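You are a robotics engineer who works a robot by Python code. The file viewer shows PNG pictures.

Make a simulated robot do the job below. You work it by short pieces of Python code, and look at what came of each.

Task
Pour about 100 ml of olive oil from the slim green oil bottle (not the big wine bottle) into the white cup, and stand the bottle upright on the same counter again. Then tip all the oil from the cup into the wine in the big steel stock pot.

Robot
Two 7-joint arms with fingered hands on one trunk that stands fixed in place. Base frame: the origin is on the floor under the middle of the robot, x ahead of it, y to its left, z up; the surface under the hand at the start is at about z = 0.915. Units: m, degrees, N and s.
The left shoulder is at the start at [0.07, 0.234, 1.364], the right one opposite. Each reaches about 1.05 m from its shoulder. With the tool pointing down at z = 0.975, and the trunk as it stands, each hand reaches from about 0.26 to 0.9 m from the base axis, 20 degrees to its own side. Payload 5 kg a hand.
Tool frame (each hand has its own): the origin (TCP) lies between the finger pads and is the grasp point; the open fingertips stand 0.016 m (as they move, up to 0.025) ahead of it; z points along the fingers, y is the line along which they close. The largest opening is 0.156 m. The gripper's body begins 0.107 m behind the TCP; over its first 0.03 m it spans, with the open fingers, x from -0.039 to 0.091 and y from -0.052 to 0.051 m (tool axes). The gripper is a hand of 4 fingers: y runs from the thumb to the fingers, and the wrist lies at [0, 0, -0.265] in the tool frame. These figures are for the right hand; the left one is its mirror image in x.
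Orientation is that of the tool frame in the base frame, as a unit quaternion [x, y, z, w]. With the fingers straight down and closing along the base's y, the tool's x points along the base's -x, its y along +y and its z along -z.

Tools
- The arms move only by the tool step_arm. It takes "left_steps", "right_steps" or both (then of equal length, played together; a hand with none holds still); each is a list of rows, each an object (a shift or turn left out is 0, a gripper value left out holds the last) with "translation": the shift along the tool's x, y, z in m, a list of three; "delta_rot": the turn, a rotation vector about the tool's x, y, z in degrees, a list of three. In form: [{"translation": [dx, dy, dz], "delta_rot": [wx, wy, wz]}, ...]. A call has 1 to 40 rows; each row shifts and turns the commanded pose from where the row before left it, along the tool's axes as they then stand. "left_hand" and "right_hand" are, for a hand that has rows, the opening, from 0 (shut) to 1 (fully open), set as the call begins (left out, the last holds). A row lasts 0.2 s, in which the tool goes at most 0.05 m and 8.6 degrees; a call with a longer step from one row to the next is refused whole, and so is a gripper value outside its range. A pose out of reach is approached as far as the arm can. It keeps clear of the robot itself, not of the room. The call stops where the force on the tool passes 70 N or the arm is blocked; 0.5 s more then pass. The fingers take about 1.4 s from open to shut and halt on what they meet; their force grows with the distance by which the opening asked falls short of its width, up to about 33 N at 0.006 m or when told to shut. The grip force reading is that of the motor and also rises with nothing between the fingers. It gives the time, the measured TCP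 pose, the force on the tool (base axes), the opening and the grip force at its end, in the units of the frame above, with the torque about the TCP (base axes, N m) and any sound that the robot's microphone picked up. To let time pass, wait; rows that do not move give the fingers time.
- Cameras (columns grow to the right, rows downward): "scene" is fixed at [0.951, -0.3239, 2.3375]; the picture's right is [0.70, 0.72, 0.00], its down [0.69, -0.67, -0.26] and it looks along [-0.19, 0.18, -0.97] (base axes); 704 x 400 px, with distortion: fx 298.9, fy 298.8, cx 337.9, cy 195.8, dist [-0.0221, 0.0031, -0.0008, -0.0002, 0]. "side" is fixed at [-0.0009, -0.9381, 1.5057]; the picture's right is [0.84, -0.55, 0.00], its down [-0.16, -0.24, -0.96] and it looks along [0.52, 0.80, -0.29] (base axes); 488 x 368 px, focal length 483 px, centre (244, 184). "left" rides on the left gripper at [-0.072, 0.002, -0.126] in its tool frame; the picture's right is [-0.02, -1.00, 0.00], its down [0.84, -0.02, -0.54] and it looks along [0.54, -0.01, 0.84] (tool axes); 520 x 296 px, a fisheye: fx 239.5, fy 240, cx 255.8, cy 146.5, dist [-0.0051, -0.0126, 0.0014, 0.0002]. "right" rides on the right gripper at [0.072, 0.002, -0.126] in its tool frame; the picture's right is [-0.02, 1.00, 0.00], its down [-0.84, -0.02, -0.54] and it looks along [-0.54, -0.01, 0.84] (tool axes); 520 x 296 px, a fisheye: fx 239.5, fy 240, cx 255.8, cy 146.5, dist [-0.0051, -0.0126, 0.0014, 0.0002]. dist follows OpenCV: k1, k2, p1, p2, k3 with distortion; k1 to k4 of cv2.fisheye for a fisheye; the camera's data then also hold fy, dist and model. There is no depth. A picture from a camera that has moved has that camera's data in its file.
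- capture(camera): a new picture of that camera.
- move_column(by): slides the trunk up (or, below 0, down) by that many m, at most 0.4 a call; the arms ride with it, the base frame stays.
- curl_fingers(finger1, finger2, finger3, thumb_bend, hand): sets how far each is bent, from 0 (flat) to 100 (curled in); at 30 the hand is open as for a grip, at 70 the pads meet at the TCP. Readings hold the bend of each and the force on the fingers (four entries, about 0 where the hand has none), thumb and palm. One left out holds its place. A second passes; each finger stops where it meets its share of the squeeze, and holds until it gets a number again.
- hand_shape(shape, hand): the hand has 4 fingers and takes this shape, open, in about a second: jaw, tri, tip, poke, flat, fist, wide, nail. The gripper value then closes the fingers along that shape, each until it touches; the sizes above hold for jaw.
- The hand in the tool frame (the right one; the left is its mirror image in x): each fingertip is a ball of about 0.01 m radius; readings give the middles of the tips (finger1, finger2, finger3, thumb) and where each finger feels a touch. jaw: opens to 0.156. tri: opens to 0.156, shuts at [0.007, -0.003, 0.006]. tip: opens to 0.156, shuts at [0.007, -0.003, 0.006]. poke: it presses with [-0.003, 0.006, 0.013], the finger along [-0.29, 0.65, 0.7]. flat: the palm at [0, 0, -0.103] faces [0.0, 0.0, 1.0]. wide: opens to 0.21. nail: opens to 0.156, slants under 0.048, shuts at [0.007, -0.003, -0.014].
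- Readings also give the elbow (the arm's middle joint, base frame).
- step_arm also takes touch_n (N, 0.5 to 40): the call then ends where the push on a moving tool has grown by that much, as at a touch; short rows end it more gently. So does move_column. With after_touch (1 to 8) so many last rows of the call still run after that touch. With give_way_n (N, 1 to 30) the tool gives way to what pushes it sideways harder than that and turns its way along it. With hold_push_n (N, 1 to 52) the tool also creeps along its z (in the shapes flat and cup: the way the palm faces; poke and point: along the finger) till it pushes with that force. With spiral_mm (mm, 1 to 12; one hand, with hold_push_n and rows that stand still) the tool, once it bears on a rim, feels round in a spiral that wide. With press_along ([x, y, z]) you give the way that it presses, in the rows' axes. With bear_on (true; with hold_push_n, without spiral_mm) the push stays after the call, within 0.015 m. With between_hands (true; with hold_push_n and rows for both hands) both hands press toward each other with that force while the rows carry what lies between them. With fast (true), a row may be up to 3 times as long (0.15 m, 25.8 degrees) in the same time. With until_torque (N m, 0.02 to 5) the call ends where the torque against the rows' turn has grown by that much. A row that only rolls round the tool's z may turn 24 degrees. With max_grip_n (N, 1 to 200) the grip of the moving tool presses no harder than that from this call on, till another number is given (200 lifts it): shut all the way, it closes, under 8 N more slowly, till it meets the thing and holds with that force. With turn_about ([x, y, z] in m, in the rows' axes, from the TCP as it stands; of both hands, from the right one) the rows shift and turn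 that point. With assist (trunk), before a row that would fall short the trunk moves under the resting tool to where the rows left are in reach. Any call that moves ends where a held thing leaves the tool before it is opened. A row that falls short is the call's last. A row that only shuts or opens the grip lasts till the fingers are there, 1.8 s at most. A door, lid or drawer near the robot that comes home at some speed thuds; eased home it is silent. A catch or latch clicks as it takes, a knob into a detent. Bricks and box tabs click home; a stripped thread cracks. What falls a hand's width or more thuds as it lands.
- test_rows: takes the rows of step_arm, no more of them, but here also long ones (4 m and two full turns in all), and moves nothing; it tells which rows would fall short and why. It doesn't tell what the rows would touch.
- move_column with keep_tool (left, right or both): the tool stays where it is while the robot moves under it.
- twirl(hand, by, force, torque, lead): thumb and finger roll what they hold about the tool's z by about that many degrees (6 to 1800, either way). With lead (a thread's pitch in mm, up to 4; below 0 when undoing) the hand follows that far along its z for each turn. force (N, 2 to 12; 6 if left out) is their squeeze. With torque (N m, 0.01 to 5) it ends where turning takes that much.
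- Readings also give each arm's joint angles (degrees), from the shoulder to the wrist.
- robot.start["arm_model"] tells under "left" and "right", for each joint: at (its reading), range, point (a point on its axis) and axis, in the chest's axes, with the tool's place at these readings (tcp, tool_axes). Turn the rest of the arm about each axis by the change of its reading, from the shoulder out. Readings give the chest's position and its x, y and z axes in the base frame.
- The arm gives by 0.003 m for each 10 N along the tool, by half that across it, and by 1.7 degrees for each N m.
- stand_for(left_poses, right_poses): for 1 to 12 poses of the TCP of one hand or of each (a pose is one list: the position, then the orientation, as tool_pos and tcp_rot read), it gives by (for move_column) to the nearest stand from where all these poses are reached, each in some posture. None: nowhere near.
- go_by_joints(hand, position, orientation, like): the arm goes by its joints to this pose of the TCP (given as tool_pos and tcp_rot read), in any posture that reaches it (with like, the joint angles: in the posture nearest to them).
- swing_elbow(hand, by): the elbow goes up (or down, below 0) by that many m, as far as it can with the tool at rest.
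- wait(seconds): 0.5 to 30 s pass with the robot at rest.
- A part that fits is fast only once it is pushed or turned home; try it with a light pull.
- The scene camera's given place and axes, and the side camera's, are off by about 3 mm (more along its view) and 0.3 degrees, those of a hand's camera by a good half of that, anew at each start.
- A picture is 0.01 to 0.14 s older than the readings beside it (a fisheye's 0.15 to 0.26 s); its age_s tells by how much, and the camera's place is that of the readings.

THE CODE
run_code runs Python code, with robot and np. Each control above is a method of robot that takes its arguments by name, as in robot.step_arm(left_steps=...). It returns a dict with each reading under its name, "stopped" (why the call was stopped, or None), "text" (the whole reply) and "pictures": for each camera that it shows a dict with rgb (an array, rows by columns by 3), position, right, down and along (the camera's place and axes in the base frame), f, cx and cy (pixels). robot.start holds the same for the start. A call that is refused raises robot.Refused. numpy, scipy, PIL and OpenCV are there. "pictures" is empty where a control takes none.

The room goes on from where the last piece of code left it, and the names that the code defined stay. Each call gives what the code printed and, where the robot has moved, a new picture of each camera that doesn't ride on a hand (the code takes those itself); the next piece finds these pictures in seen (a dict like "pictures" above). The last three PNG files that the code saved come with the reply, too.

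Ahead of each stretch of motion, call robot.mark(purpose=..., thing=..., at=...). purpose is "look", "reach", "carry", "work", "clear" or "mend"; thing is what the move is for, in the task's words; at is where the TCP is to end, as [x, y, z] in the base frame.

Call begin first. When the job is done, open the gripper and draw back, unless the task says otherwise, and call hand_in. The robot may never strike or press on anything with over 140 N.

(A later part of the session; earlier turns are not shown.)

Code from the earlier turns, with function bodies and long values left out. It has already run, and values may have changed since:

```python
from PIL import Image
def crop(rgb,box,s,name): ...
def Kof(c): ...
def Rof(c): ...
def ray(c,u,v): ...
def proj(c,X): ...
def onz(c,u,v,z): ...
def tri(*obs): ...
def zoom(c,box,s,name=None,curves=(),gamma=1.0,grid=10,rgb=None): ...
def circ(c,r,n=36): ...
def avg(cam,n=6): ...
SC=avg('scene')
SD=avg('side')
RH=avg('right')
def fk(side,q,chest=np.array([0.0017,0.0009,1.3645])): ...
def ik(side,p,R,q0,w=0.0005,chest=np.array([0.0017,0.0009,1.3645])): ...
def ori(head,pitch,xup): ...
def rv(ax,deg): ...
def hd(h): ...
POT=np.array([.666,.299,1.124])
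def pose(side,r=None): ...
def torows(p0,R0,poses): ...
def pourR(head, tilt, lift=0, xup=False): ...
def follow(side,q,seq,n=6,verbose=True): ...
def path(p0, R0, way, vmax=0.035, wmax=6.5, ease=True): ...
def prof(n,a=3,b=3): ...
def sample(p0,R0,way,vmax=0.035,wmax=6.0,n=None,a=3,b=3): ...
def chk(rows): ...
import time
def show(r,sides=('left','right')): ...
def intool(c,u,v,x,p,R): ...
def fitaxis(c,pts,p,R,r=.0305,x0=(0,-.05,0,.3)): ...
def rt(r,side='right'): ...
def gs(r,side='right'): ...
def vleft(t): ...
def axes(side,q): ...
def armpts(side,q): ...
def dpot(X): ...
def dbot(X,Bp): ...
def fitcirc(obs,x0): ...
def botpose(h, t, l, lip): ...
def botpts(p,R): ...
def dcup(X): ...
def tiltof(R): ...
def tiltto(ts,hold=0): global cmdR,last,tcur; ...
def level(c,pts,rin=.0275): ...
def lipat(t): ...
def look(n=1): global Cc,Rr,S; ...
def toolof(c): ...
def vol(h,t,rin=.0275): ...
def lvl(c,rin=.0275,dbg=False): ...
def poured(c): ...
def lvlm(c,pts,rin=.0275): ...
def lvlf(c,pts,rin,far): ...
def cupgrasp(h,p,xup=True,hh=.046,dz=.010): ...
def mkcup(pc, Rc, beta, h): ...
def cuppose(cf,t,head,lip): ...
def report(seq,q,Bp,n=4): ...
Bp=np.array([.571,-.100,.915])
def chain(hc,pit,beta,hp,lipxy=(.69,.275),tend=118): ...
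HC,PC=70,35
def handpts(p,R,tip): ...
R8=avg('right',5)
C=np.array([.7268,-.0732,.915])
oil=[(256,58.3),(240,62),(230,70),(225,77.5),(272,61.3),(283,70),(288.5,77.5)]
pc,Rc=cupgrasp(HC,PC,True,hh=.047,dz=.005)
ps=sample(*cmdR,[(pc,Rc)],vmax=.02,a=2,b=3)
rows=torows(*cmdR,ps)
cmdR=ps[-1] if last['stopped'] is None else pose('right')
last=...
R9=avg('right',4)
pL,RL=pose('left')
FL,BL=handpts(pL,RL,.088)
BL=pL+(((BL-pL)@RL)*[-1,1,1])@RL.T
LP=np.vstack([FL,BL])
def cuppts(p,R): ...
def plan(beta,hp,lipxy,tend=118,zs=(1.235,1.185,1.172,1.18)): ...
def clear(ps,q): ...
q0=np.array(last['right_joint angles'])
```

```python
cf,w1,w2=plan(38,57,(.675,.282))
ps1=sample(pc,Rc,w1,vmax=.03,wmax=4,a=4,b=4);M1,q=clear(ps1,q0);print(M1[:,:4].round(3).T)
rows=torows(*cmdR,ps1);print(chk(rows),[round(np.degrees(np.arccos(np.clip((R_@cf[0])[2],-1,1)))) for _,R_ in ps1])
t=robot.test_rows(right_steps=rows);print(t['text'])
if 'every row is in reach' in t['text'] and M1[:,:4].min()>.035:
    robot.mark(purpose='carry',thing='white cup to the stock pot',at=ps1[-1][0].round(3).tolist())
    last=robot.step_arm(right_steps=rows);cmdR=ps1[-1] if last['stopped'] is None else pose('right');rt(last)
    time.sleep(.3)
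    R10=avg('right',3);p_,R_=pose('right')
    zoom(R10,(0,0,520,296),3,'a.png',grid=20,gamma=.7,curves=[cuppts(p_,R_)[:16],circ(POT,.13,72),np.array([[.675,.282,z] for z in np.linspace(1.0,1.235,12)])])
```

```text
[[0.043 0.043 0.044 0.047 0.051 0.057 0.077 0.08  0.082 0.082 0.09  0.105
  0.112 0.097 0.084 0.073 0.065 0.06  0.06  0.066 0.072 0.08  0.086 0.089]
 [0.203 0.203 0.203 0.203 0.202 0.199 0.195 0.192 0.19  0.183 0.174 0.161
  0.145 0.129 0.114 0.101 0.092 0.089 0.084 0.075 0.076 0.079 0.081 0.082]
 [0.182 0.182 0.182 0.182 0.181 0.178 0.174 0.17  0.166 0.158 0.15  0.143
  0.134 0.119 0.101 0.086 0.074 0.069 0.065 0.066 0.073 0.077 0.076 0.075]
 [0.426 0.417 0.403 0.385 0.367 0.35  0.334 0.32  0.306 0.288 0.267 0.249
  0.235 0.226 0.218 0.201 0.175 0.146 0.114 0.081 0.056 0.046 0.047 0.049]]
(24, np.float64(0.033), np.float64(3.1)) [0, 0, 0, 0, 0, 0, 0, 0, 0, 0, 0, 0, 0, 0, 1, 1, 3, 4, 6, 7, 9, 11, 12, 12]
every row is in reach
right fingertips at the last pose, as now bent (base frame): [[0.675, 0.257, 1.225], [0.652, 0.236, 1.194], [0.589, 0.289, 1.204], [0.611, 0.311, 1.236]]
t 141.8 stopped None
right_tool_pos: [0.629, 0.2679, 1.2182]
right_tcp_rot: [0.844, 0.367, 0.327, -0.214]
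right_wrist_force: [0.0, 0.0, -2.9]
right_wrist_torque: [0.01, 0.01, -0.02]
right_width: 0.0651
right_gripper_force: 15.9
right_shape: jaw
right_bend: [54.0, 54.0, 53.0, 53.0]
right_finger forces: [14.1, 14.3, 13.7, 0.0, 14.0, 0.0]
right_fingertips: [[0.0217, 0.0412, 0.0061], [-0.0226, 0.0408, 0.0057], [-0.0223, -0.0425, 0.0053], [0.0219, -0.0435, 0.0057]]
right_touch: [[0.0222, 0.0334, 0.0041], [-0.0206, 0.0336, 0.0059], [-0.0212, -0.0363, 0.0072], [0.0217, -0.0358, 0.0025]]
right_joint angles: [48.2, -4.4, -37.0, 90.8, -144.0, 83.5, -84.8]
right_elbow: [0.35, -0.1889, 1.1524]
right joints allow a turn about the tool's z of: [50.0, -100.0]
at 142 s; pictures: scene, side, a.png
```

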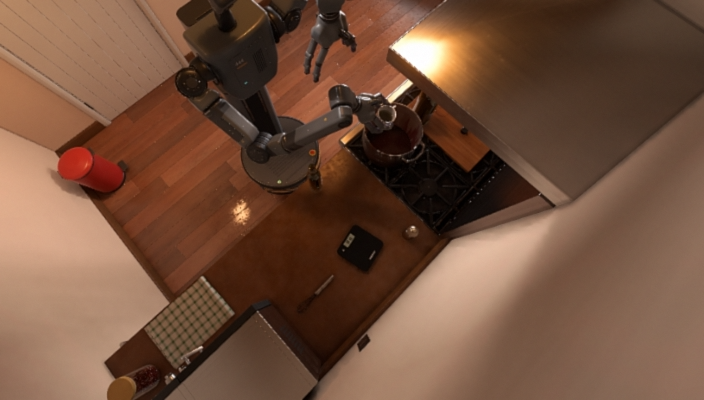

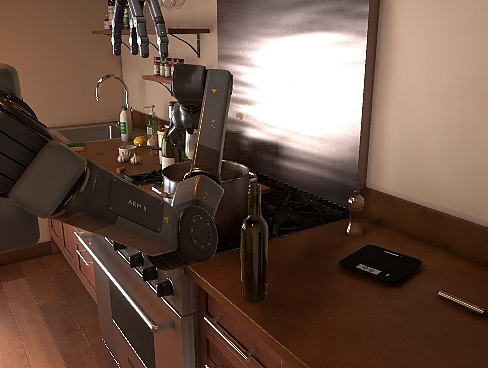

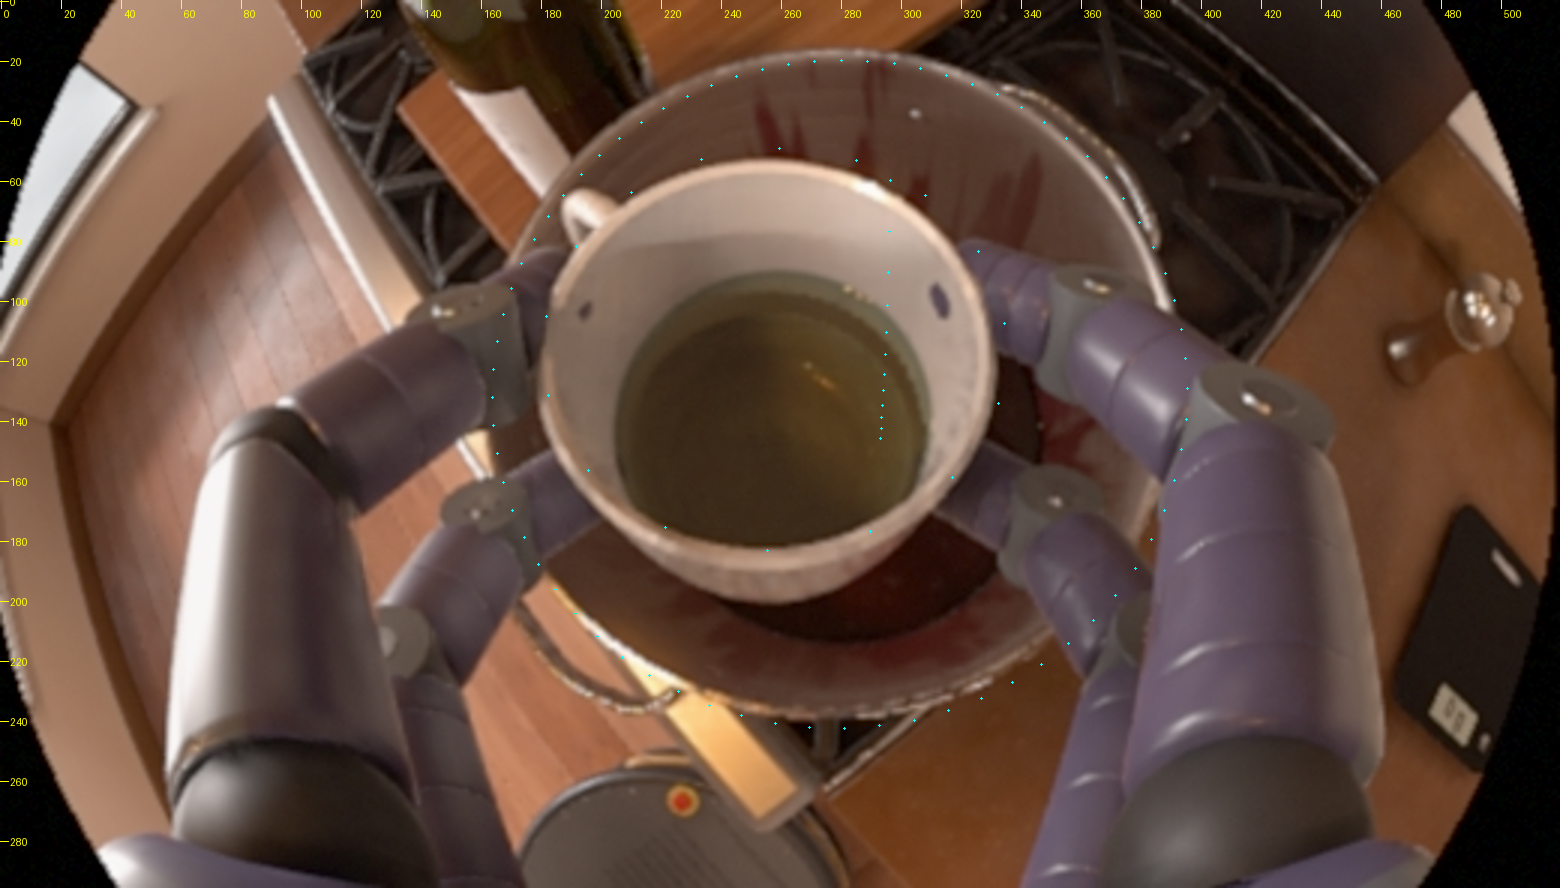

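```python
LXY=(.675,.282);HPOT=57
def cp(t): return cuppose(cf,t,HPOT,[*LXY,np.interp(t,(12,55,90,118),(1.235,1.185,1.172,1.18))])
dt=np.array([2,3.5,4,4,4,4,4,4,3.5,3]+[2.2]*20+[2.8,3.2,3.5,3.5,3.5,3.3,3,2.2,1]);ts=12+np.cumsum(dt);print(ts[[9,29,-1]])
ps2=[cp(t) for t in ts];rows=torows(*cmdR,ps2);print(chk(rows))
M2,q=clear(ps2,np.array(last['right_joint angles']));print(M2.min(0).round(3),M2[:,4].max(),q.round())
t=robot.test_rows(right_steps=rows);print(t['text'])
if 'every row is in reach' in t['text'] and M2[:,:4].min()>.03 and chk(rows)[2]<8.6:
    robot.mark(purpose='work',thing='tip the oil from the white cup into the stock pot',at=ps2[-1][0].round(3).tolist())
    last=robot.step_arm(right_steps=rows);cmdR=ps2[-1] if last['stopped'] is None else pose('right');rt(last)
    Ra=avg('right',1)
    if last['stopped'] is None: last=robot.wait(seconds=4);gs(last)
    R11=avg('right',2)
    a=zoom(Ra,(100,0,420,250),3,grid=20,gamma=.7);b=zoom(R11,(100,0,420,250),3,grid=20,gamma=.7);Image.fromarray(np.hstack([np.array(a),np.array(b)])).save('a.png')
    zoom(avg('scene',2),(335,75,445,185),8,'b.png',gamma=.6)
```

```text
[ 48.  92. 118.]
(39, np.float64(0.006), np.float64(7.5))
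[0.084 0.039 0.071 0.051 0.   ] 6.0952110657459685e-05 [  21.  -23.  -18.   94. -152.   62.   17.]
every row is in reach
right fingertips at the last pose, as now bent (base frame): [[0.652, 0.292, 1.19], [0.636, 0.315, 1.225], [0.701, 0.289, 1.27], [0.717, 0.266, 1.236]]
t 150.1 stopped None
right_tool_pos: [0.673, 0.2843, 1.2316]
right_tcp_rot: [-0.578, 0.56, 0.112, 0.583]
right_wrist_force: [0.1, -0.7, -2.1]
right_wrist_torque: [0.02, -0.07, -0.01]
right_width: 0.0652
right_gripper_force: 15.1
right_shape: jaw
right_bend: [54.0, 54.0, 54.0, 53.0]
right_finger forces: [12.5, 13.2, 12.7, 0.1, 12.2, 0.1]
right_fingertips: [[0.0217, 0.0412, 0.0061], [-0.0226, 0.0408, 0.0057], [-0.0223, -0.0425, 0.0053], [0.0219, -0.0435, 0.0057]]
right_touch: [[0.0216, 0.0339, 0.0038], [-0.0204, 0.034, 0.007], [-0.0212, -0.0363, 0.0068], [0.0205, -0.0357, 0.0034]]
right_joint angles: [37.3, 0.7, -36.5, 92.4, -138.2, 49.7, 40.3]
right_elbow: [0.3026, -0.2176, 1.1045]
right joints allow a turn about the tool's z of: [40.0, -330.0]
t 154.3 None bend [54.0, 54.0, 54.0, 53.0] ff [12.5, 13.2, 12.7, 0.0, 12.2, 0.0] touch [[0.0207, 0.0337, 0.0034], [-0.0213, 0.0331, 0.0065], [-0.0209, -0.0361, 0.0068], [0.0206, -0.0358, 0.0036]] F [-0.1, 0.08, -1.83] T [-0.01, 0.01, 0.0]
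at 155 s; pictures: scene, side, a.png, b.png
```

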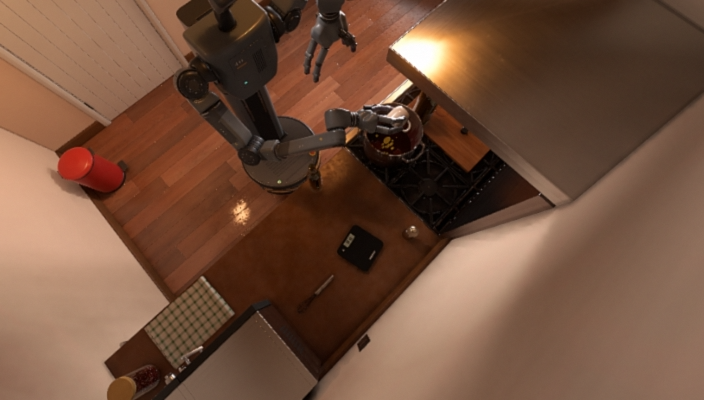

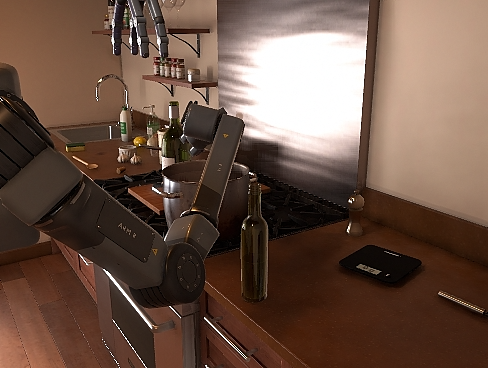

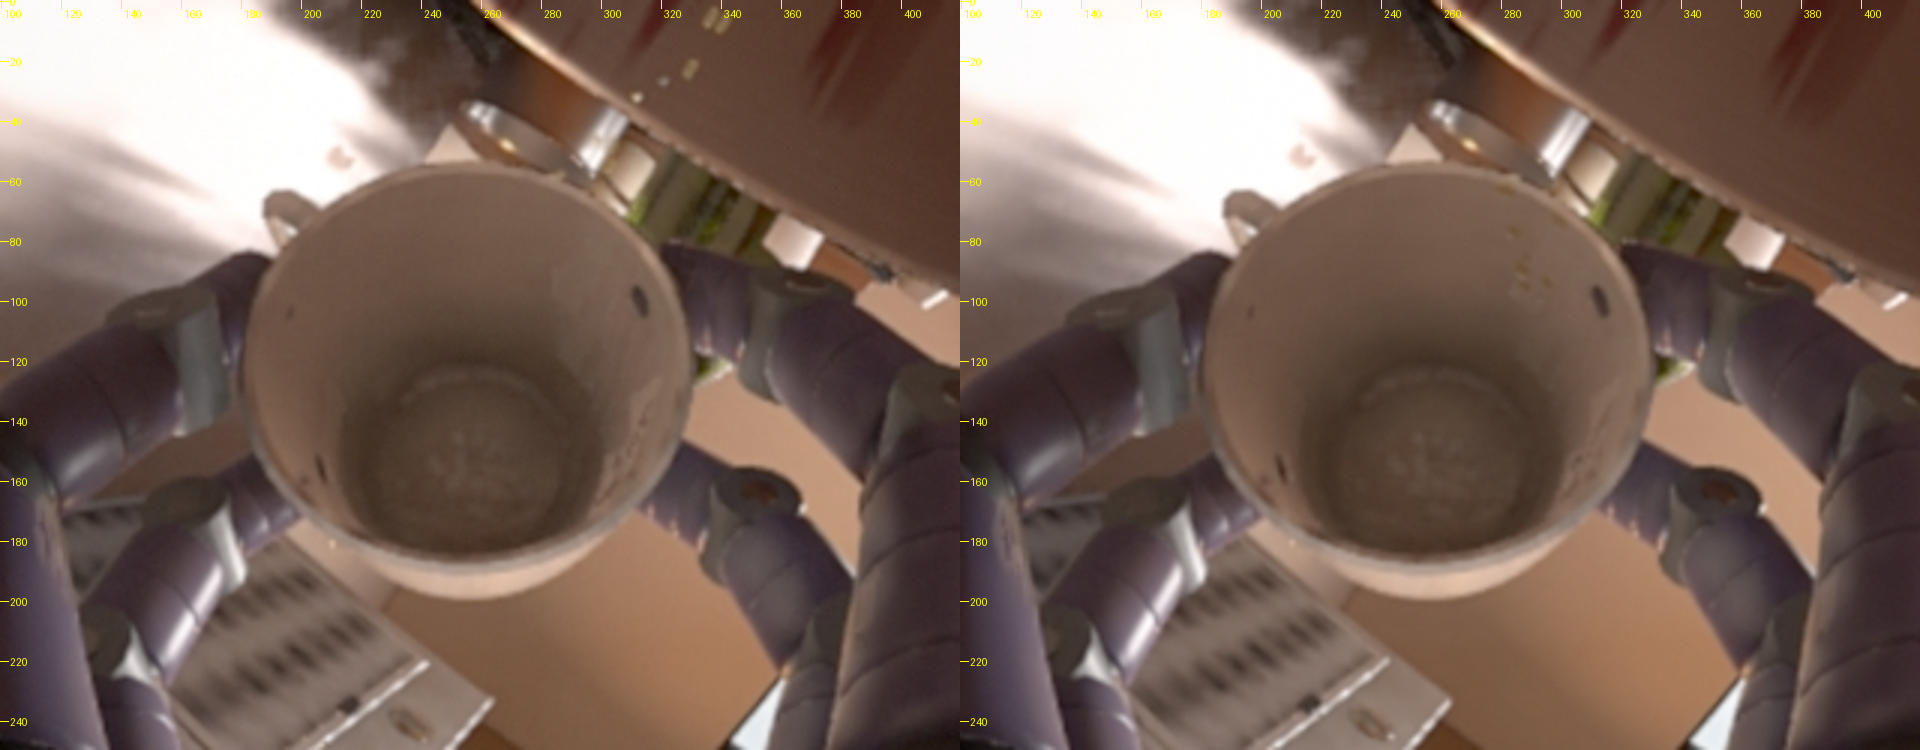

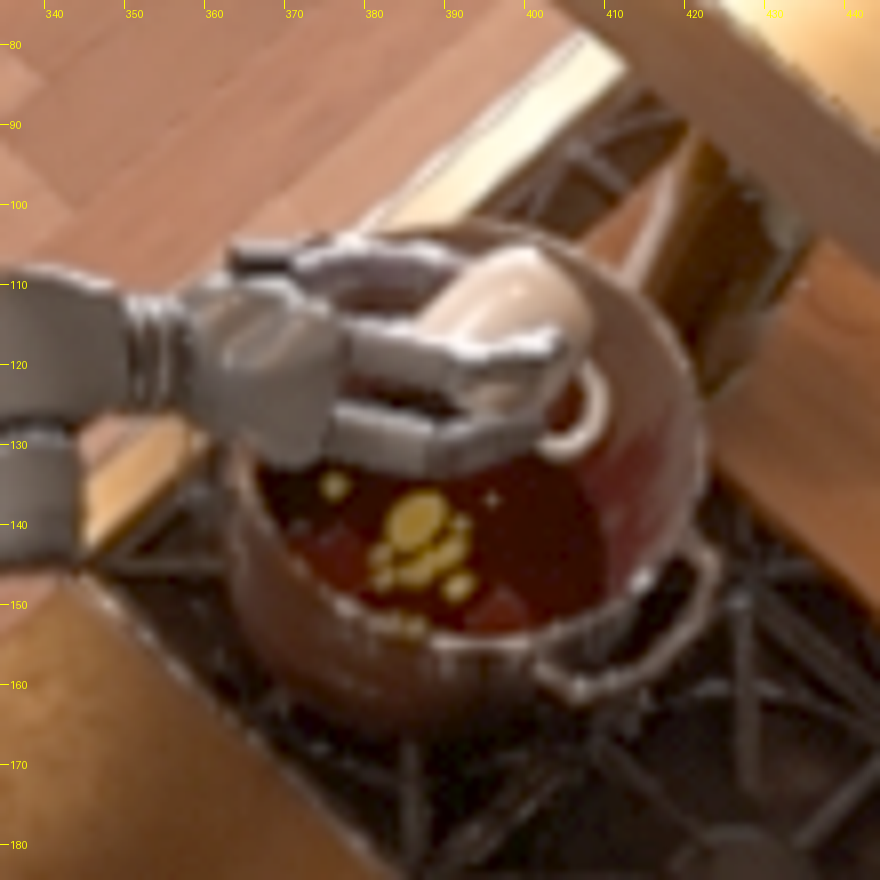

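```python
way=[cp(95),cp(70),cp(42),cuppose(cf,14,HPOT,[.68,.275,1.238]),w1[2],w1[1],w1[0],(pc+[0,0,.008],Rc)]
ps3=sample(*cmdR,way,vmax=.036,wmax=7.6,a=3,b=4);rows=torows(*cmdR,ps3);print(chk(rows))
M3,q=clear(ps3,np.array(last['right_joint angles']));print(M3[:,:4].round(3).T,M3[:,4].max(),q.round())
k=min(40,len(rows));t=robot.test_rows(right_steps=torows(*cmdR,ps3[1::2]+[ps3[-1]]));print(t['text'])
```

```text
(39, np.float64(0.045), np.float64(8.5))
[[0.05  0.054 0.06  0.069 0.076 0.082 0.091 0.097 0.103 0.107 0.111 0.113
  0.115 0.116 0.115 0.112 0.11  0.109 0.108 0.106 0.107 0.104 0.104 0.101
  0.105 0.113 0.128 0.126 0.109 0.089 0.081 0.081 0.078 0.058 0.05  0.046
  0.044 0.043 0.042]
 [0.041 0.048 0.059 0.071 0.084 0.091 0.09  0.087 0.085 0.083 0.081 0.078
  0.077 0.075 0.075 0.075 0.077 0.079 0.081 0.082 0.082 0.079 0.073 0.076
  0.084 0.095 0.116 0.138 0.157 0.174 0.185 0.191 0.194 0.199 0.202 0.203
  0.203 0.203 0.203]
 [0.098 0.097 0.096 0.096 0.095 0.094 0.089 0.086 0.084 0.083 0.081 0.078
  0.076 0.074 0.072 0.073 0.073 0.075 0.076 0.077 0.077 0.075 0.067 0.061
  0.065 0.078 0.104 0.128 0.142 0.15  0.16  0.168 0.173 0.178 0.181 0.182
  0.182 0.182 0.182]
 [0.108 0.1   0.092 0.088 0.091 0.097 0.091 0.084 0.079 0.074 0.071 0.068
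  0.066 0.065 0.065 0.066 0.065 0.068 0.065 0.055 0.045 0.041 0.057 0.096
  0.147 0.194 0.218 0.231 0.245 0.268 0.293 0.314 0.33  0.349 0.371 0.392
  0.408 0.419 0.423]] 0.00018099658688497215 [  31.   35.  -35.   73.  -85.   58. -161.]
every row is in reach
right fingertips at the last pose, as now bent (base frame): [[0.771, -0.075, 0.989], [0.762, -0.098, 0.953], [0.684, -0.07, 0.953], [0.692, -0.046, 0.989]]
at 155 s; pictures: scene, side
```

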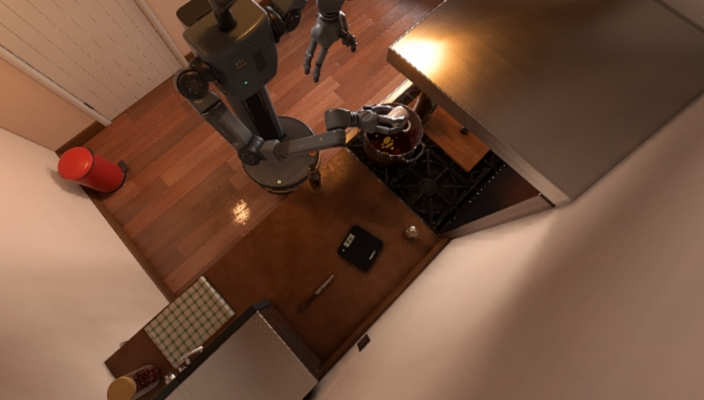

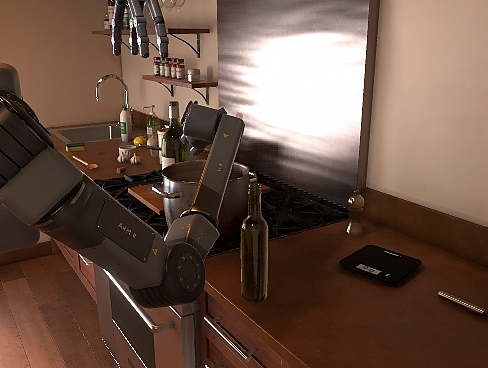

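```python
q=np.array(last['right_joint angles']);worst=[]
for (p_,R_),q2 in zip(ps3,np.interp(range(len(ps3)),[0,20,30,38],[-10,-15,5,10])):
    qq=q.copy();qq[1]=q2
    for i in range(4): qq,e=ik('right',p_,R_,qq);q=qq.copy();qq[1]=q2
    A,_=armpts('right',q);worst.append(dbot(A,Bp))
print(np.round(worst,3))
if min(worst)>.02:
    robot.mark(purpose='carry',thing='white cup back to the counter',at=pc.round(3).tolist())
    last=robot.step_arm(right_steps=rows);cmdR=ps3[-1] if last['stopped'] is None else pose('right');rt(last)
    if last['stopped'] is None:
        ps=[(pc+[0,0,d],Rc) for d in (.005,.003,.0015,0,-.001,-.002,-.003)]
        last=robot.step_arm(right_steps=torows(*cmdR,ps),touch_n=3.0);gs(last);print(last['right_tool_pos'],last['right_wrist_force'])
        cmdR=ps[-1] if last['stopped'] is None else pose('right')
    time.sleep(.3)
    R12=avg('right',3);zoom(R12,(0,0,520,296),3,'a.png',grid=20,gamma=.8,curves=[circ([C[0],C[1],.992],.0408)])
```

```text
[0.061 0.069 0.078 0.083 0.087 0.092 0.096 0.101 0.104 0.106 0.109 0.11
 0.11  0.109 0.107 0.104 0.103 0.102 0.101 0.101 0.1   0.094 0.077 0.058
 0.049 0.049 0.061 0.076 0.094 0.11  0.127 0.138 0.144 0.135 0.125 0.123
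 0.123 0.123 0.122]
t 163.3 stopped None
right_tool_pos: [0.7257, -0.0761, 0.9737]
right_tcp_rot: [0.727, 0.508, 0.378, -0.265]
right_wrist_force: [-0.1, -0.4, -1.8]
right_wrist_torque: [0.01, -0.01, 0.0]
right_width: 0.0651
right_gripper_force: 14.1
right_shape: jaw
right_bend: [54.0, 54.0, 53.0, 53.0]
right_finger forces: [11.8, 12.8, 12.7, 0.1, 12.2, 0.0]
right_fingertips: [[0.0215, 0.0398, 0.0057], [-0.0226, 0.0408, 0.0057], [-0.0223, -0.0425, 0.0053], [0.0219, -0.0435, 0.0057]]
right_touch: [[0.0213, 0.0336, 0.0044], [-0.0203, 0.0344, 0.0075], [-0.0211, -0.0357, 0.0067], [0.021, -0.0359, 0.003]]
right_joint angles: [32.6, 35.8, -37.3, 72.4, -82.9, 57.4, -160.7]
right_elbow: [0.2541, -0.4243, 1.1313]
right joints allow a turn about the tool's z of: [340.0, -10.0]
t 165.1 stopped in row 7 (right hand): the force on the tool changed by as much as was asked; the commanded pose now lies on the row's line, as far along as the tool got bend [54.0, 54.0, 54.0, 53.0] ff [11.8, 13.0, 13.3, 0.0, 12.1, 0.0] touch [[0.0212, 0.0343, 0.005], [-0.0211, 0.0335, 0.007], [-0.0217, -0.0364, 0.0064], [0.0213, -0.0357, 0.0046]] F None T [-0.04, 0.02, 0.01]
[0.7272, -0.0768, 0.9672] [-0.7, 0.5, 1.0]
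at 165 s; pictures: scene, side, a.png
```

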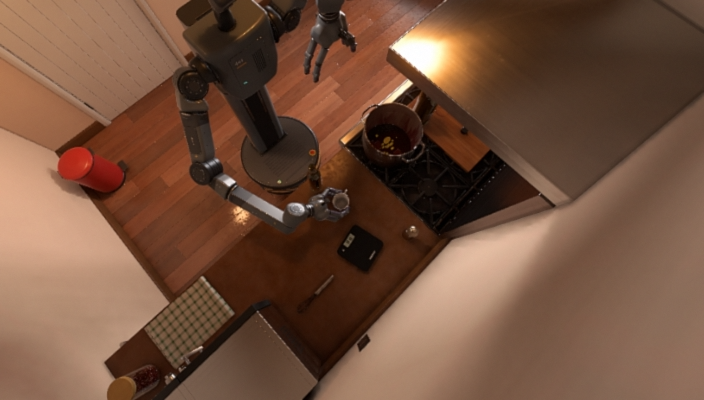

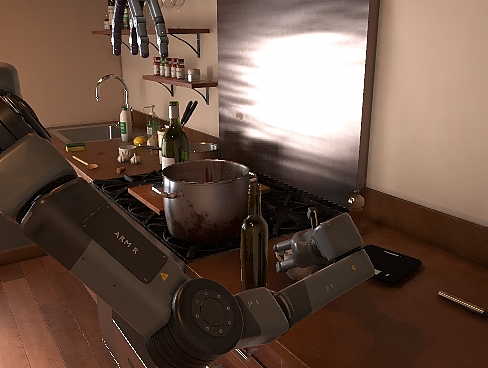

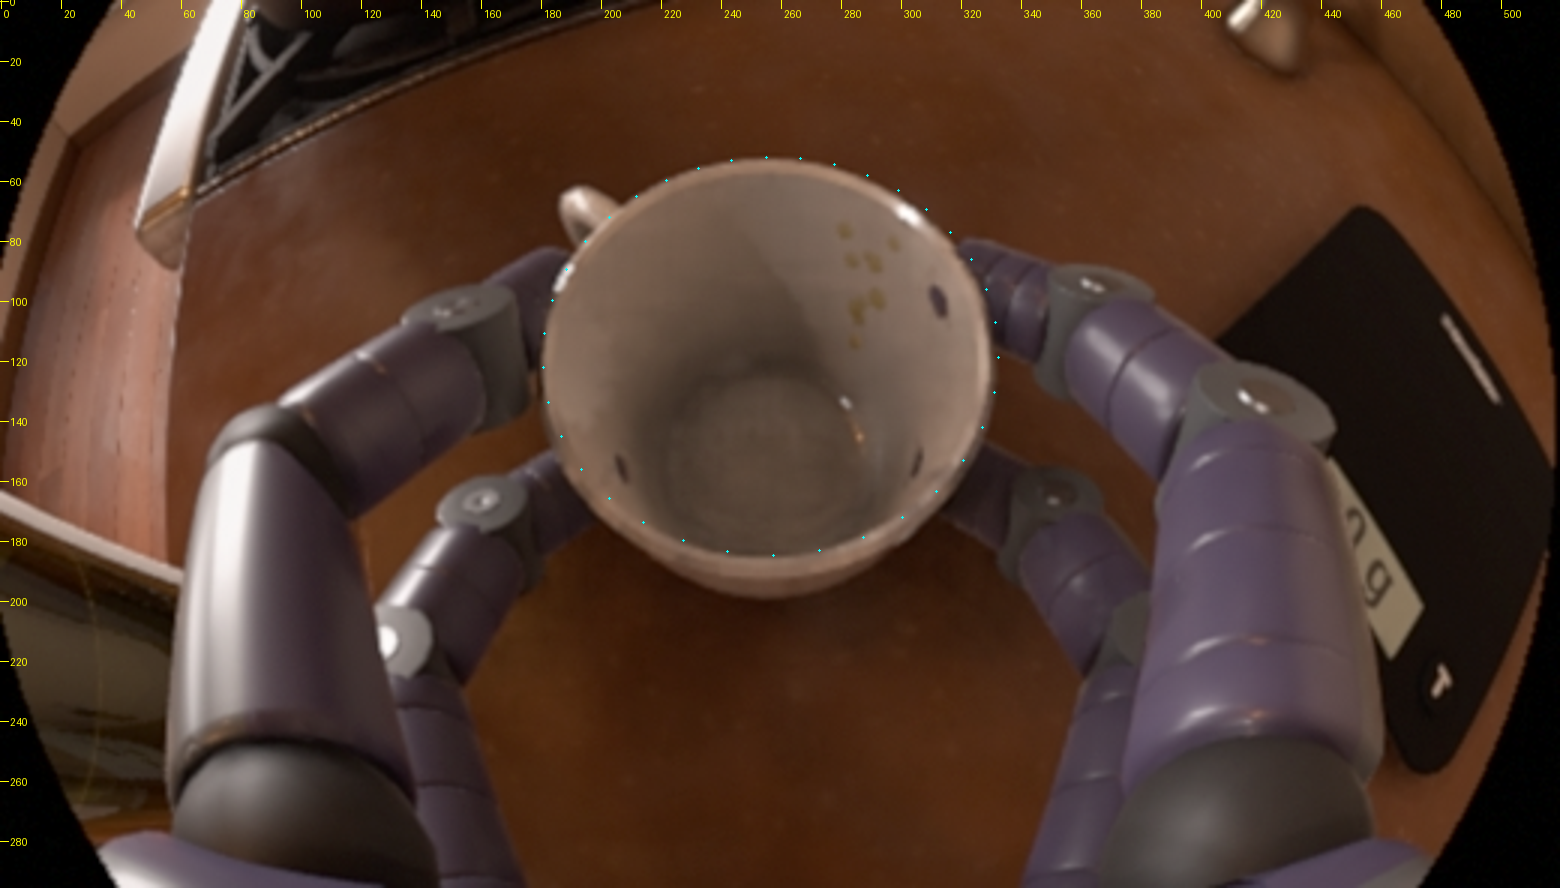

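```python
p,R=cmdR
way=[(p-.07*Rc[:,2],Rc),(p-.17*Rc[:,2]+[.01,-.005,.04],Rc)]
ps=sample(*cmdR,way,vmax=.03,a=2,b=3)
print(robot.test_rows(right_steps=torows(*cmdR,ps))['text'],[round(dbot(handpts(a,b,.066)[0],Bp)-.012,3) for a,b in ps])
robot.mark(purpose='clear',thing='white cup',at=ps[-1][0].round(3).tolist())
last=robot.step_arm(right_steps=[{}]*3+torows(*cmdR,ps),right_hand=0.72);rt(last)
time.sleep(.4)
RF=avg('right',3);SF=avg('side',5);CF=avg('scene',5)
zoom(RF,(0,0,520,296),3,'a.png',grid=0,gamma=.7,curves=[circ([C[0],C[1],.992],.0408),circ([.5745,-.0985,.915],.0305)])
a=zoom(SC,(280,80,480,320),4,gamma=.6,grid=0);b=zoom(CF,(280,80,480,320),4,gamma=.6,grid=0);Image.fromarray(np.hstack([np.array(a),np.array(b)])).save('b.png')
a=zoom(SD,(140,90,430,330),3,gamma=.7,grid=0);b=zoom(SF,(140,90,430,330),3,gamma=.7,grid=0);Image.fromarray(np.hstack([np.array(a),np.array(b)])).save('c.png')
```

```text
every row is in reach
right fingertips at the last pose, as now bent (base frame): [[0.731, -0.21, 1.118], [0.723, -0.234, 1.082], [0.645, -0.206, 1.082], [0.653, -0.182, 1.118]] [np.float64(0.032), np.float64(0.025), np.float64(0.025), np.float64(0.026), np.float64(0.032), np.float64(0.038), np.float64(0.045), np.float64(0.058), np.float64(0.064)]
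t 172.8 stopped None
right_tool_pos: [0.6868, -0.2127, 1.1026]
right_tcp_rot: [0.726, 0.508, 0.382, -0.264]
right_wrist_force: [0.2, 0.9, 0.4]
right_wrist_torque: [-0.02, 0.06, 0.02]
right_width: 0.1077
right_gripper_force: 0.1
right_shape: jaw
right_bend: [41.0, 41.0, 41.0, 43.0]
right_finger forces: [0.1, 0.1, 0.0, 0.0, 0.0, 0.0]
right_fingertips: [[0.022, 0.066, 0.0071], [-0.0222, 0.0664, 0.007], [-0.0223, -0.066, 0.0055], [0.0219, -0.0668, 0.0061]]
right_joint angles: [29.1, 53.9, -26.4, 84.4, -71.9, 67.6, -158.1]
right_elbow: [0.2011, -0.5088, 1.1908]
right joints allow a turn about the tool's z of: [340.0, -10.0]
at 173 s; pictures: scene, side, a.png, b.png, c.png
```

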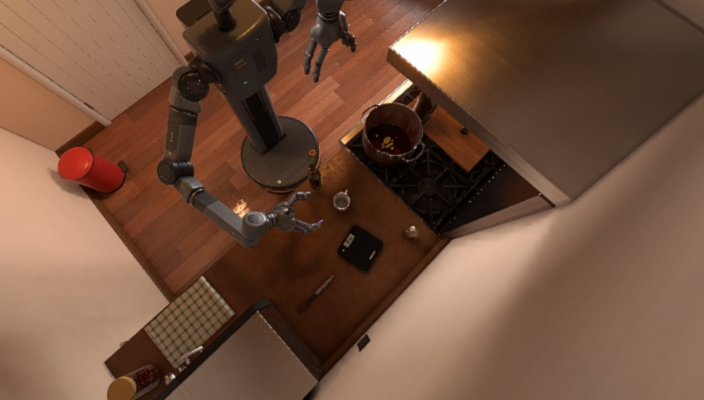

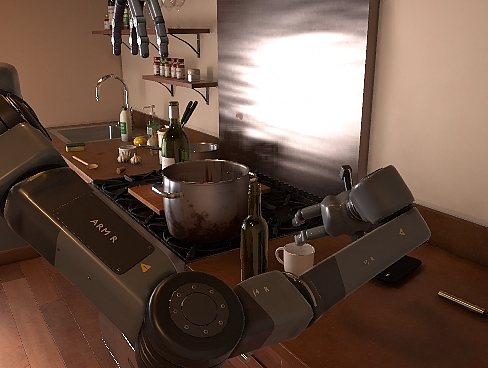

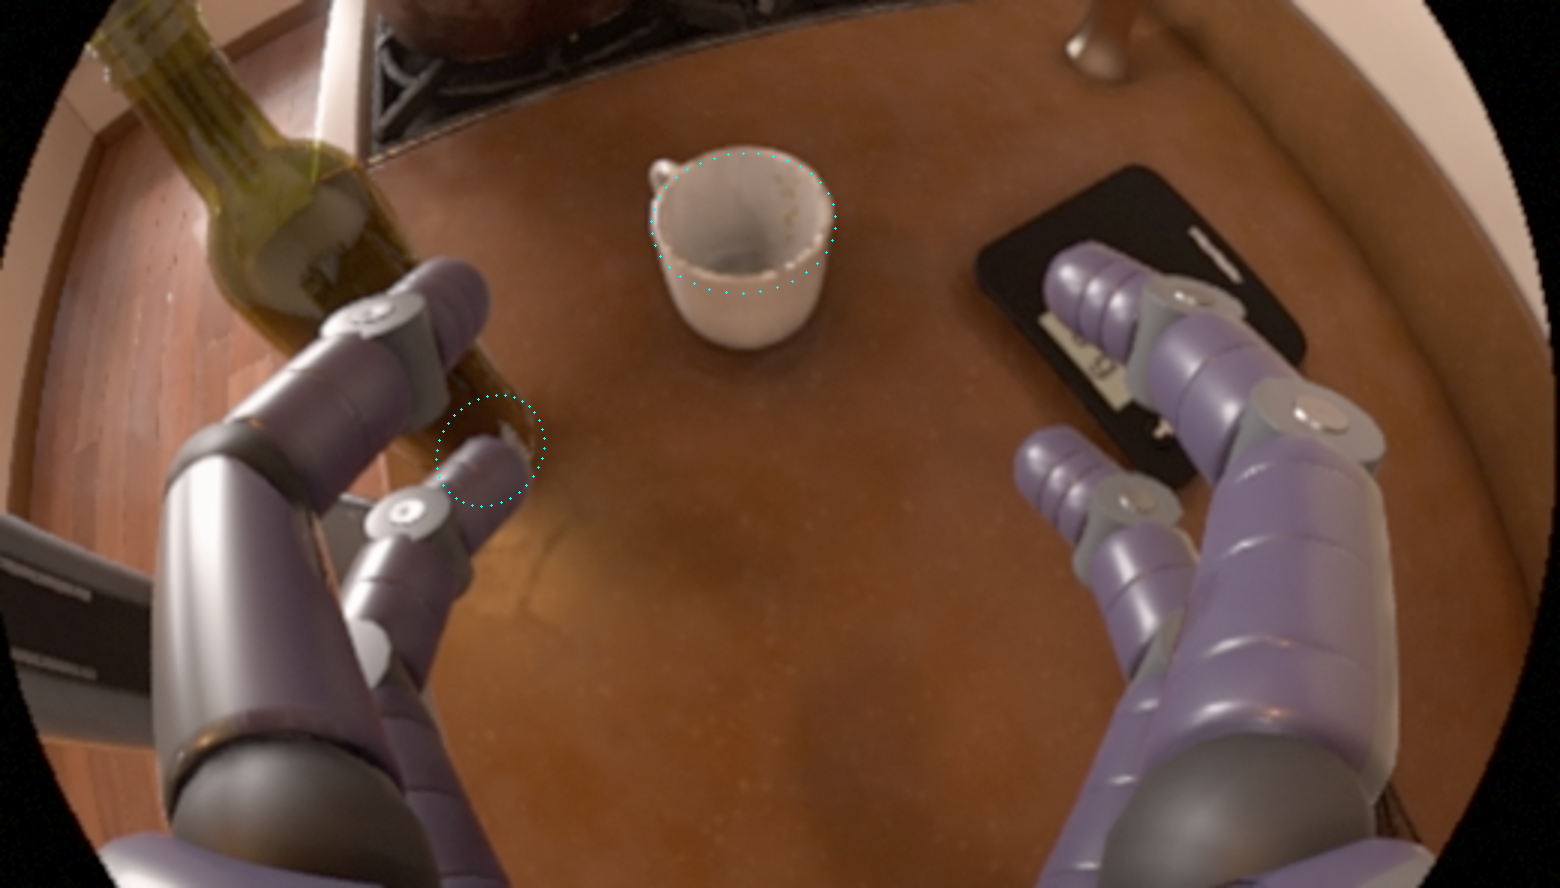

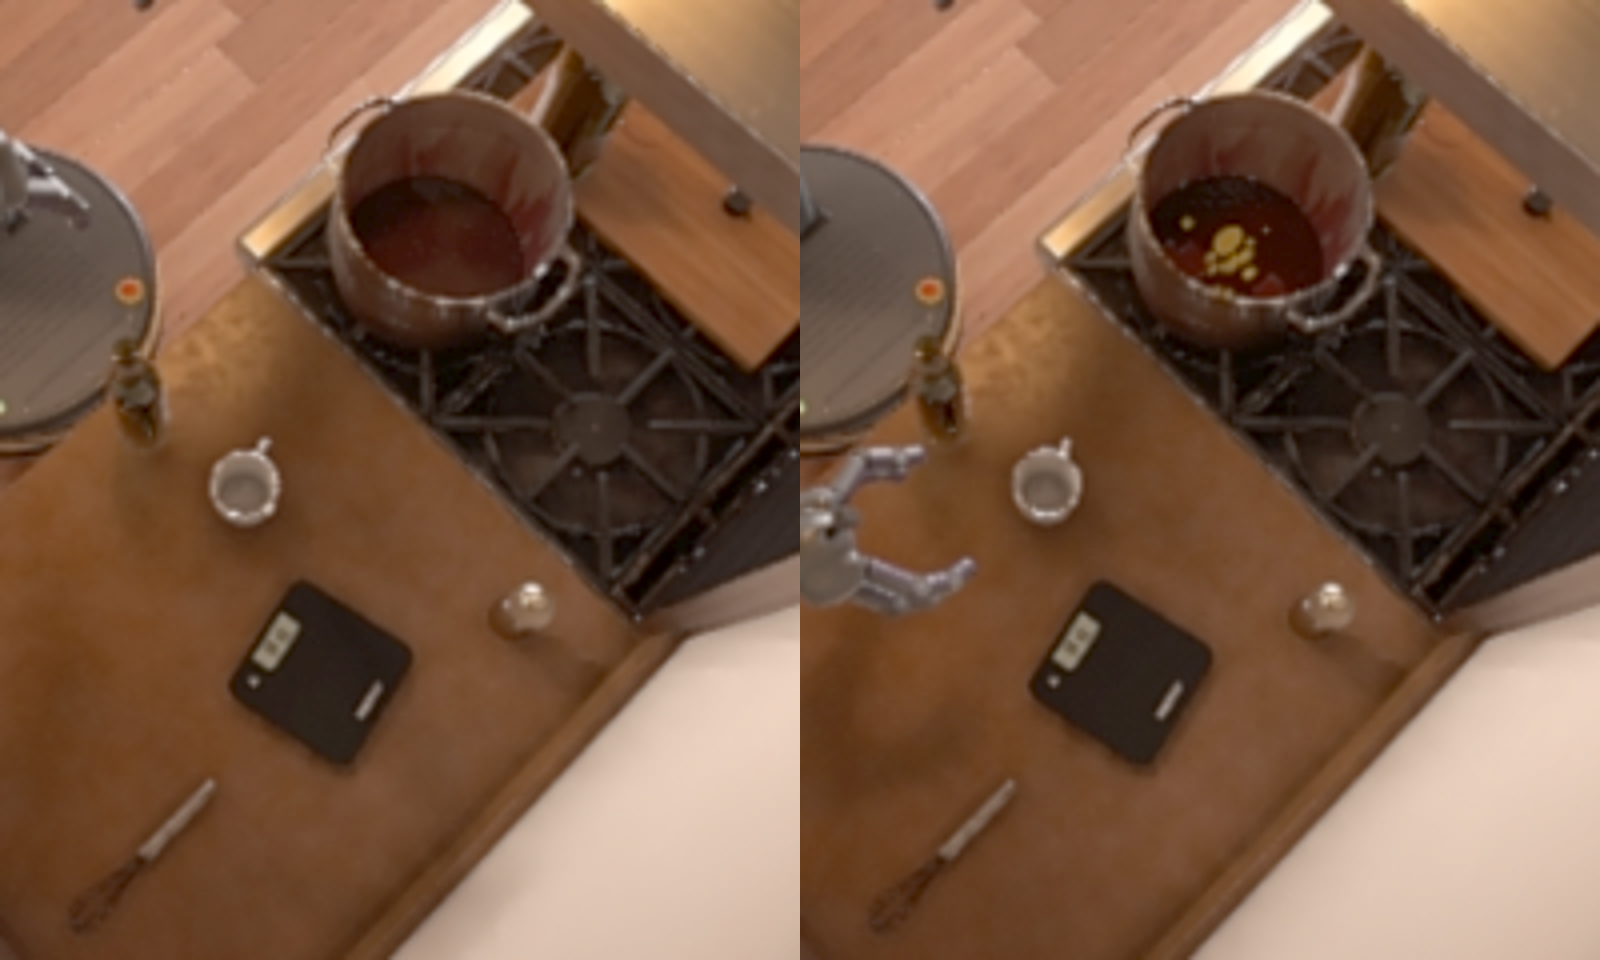

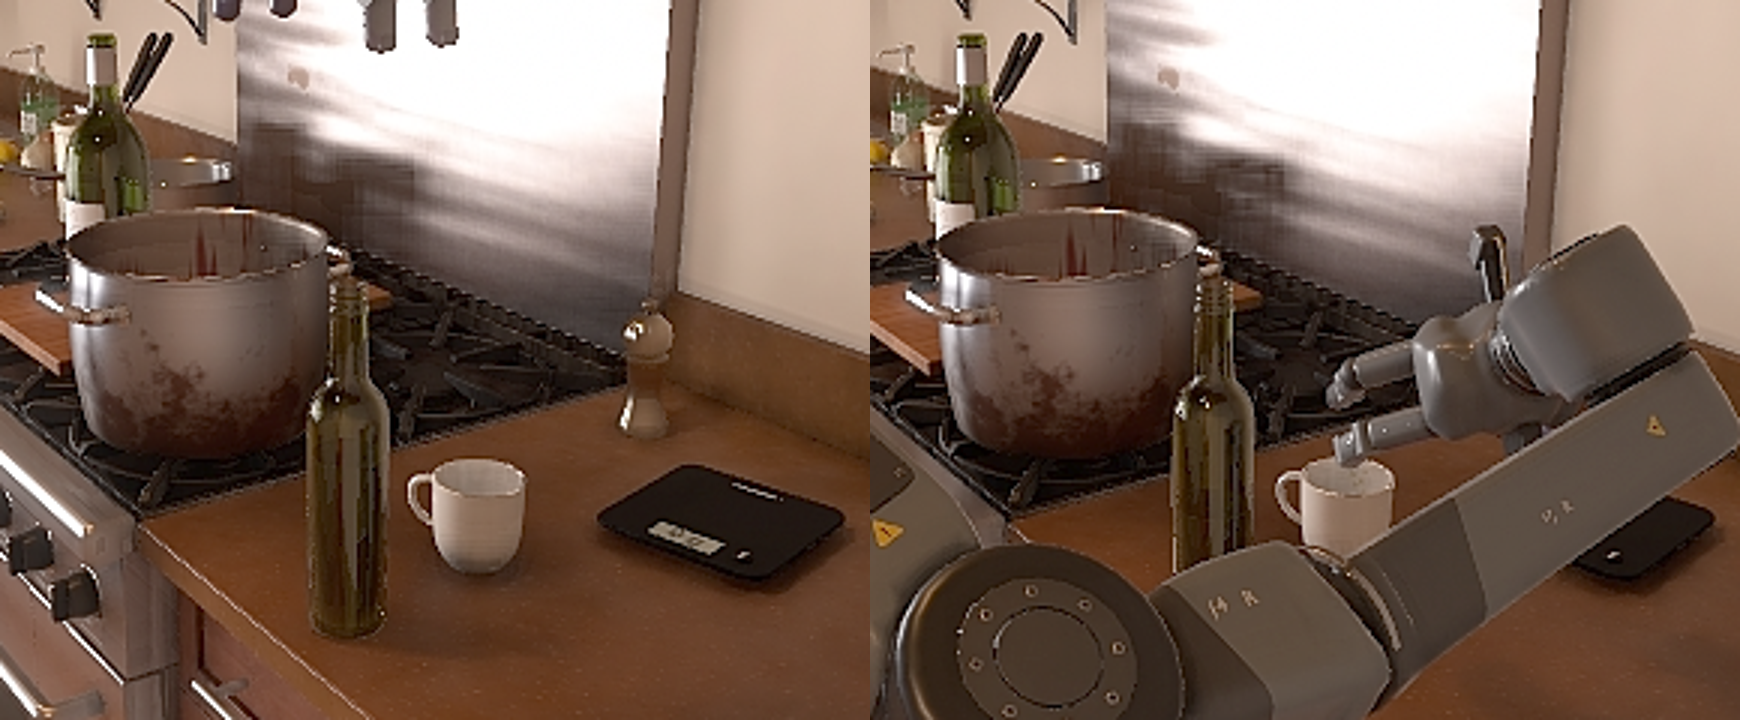

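Request:
hand_in()

```text
Handed in.
```

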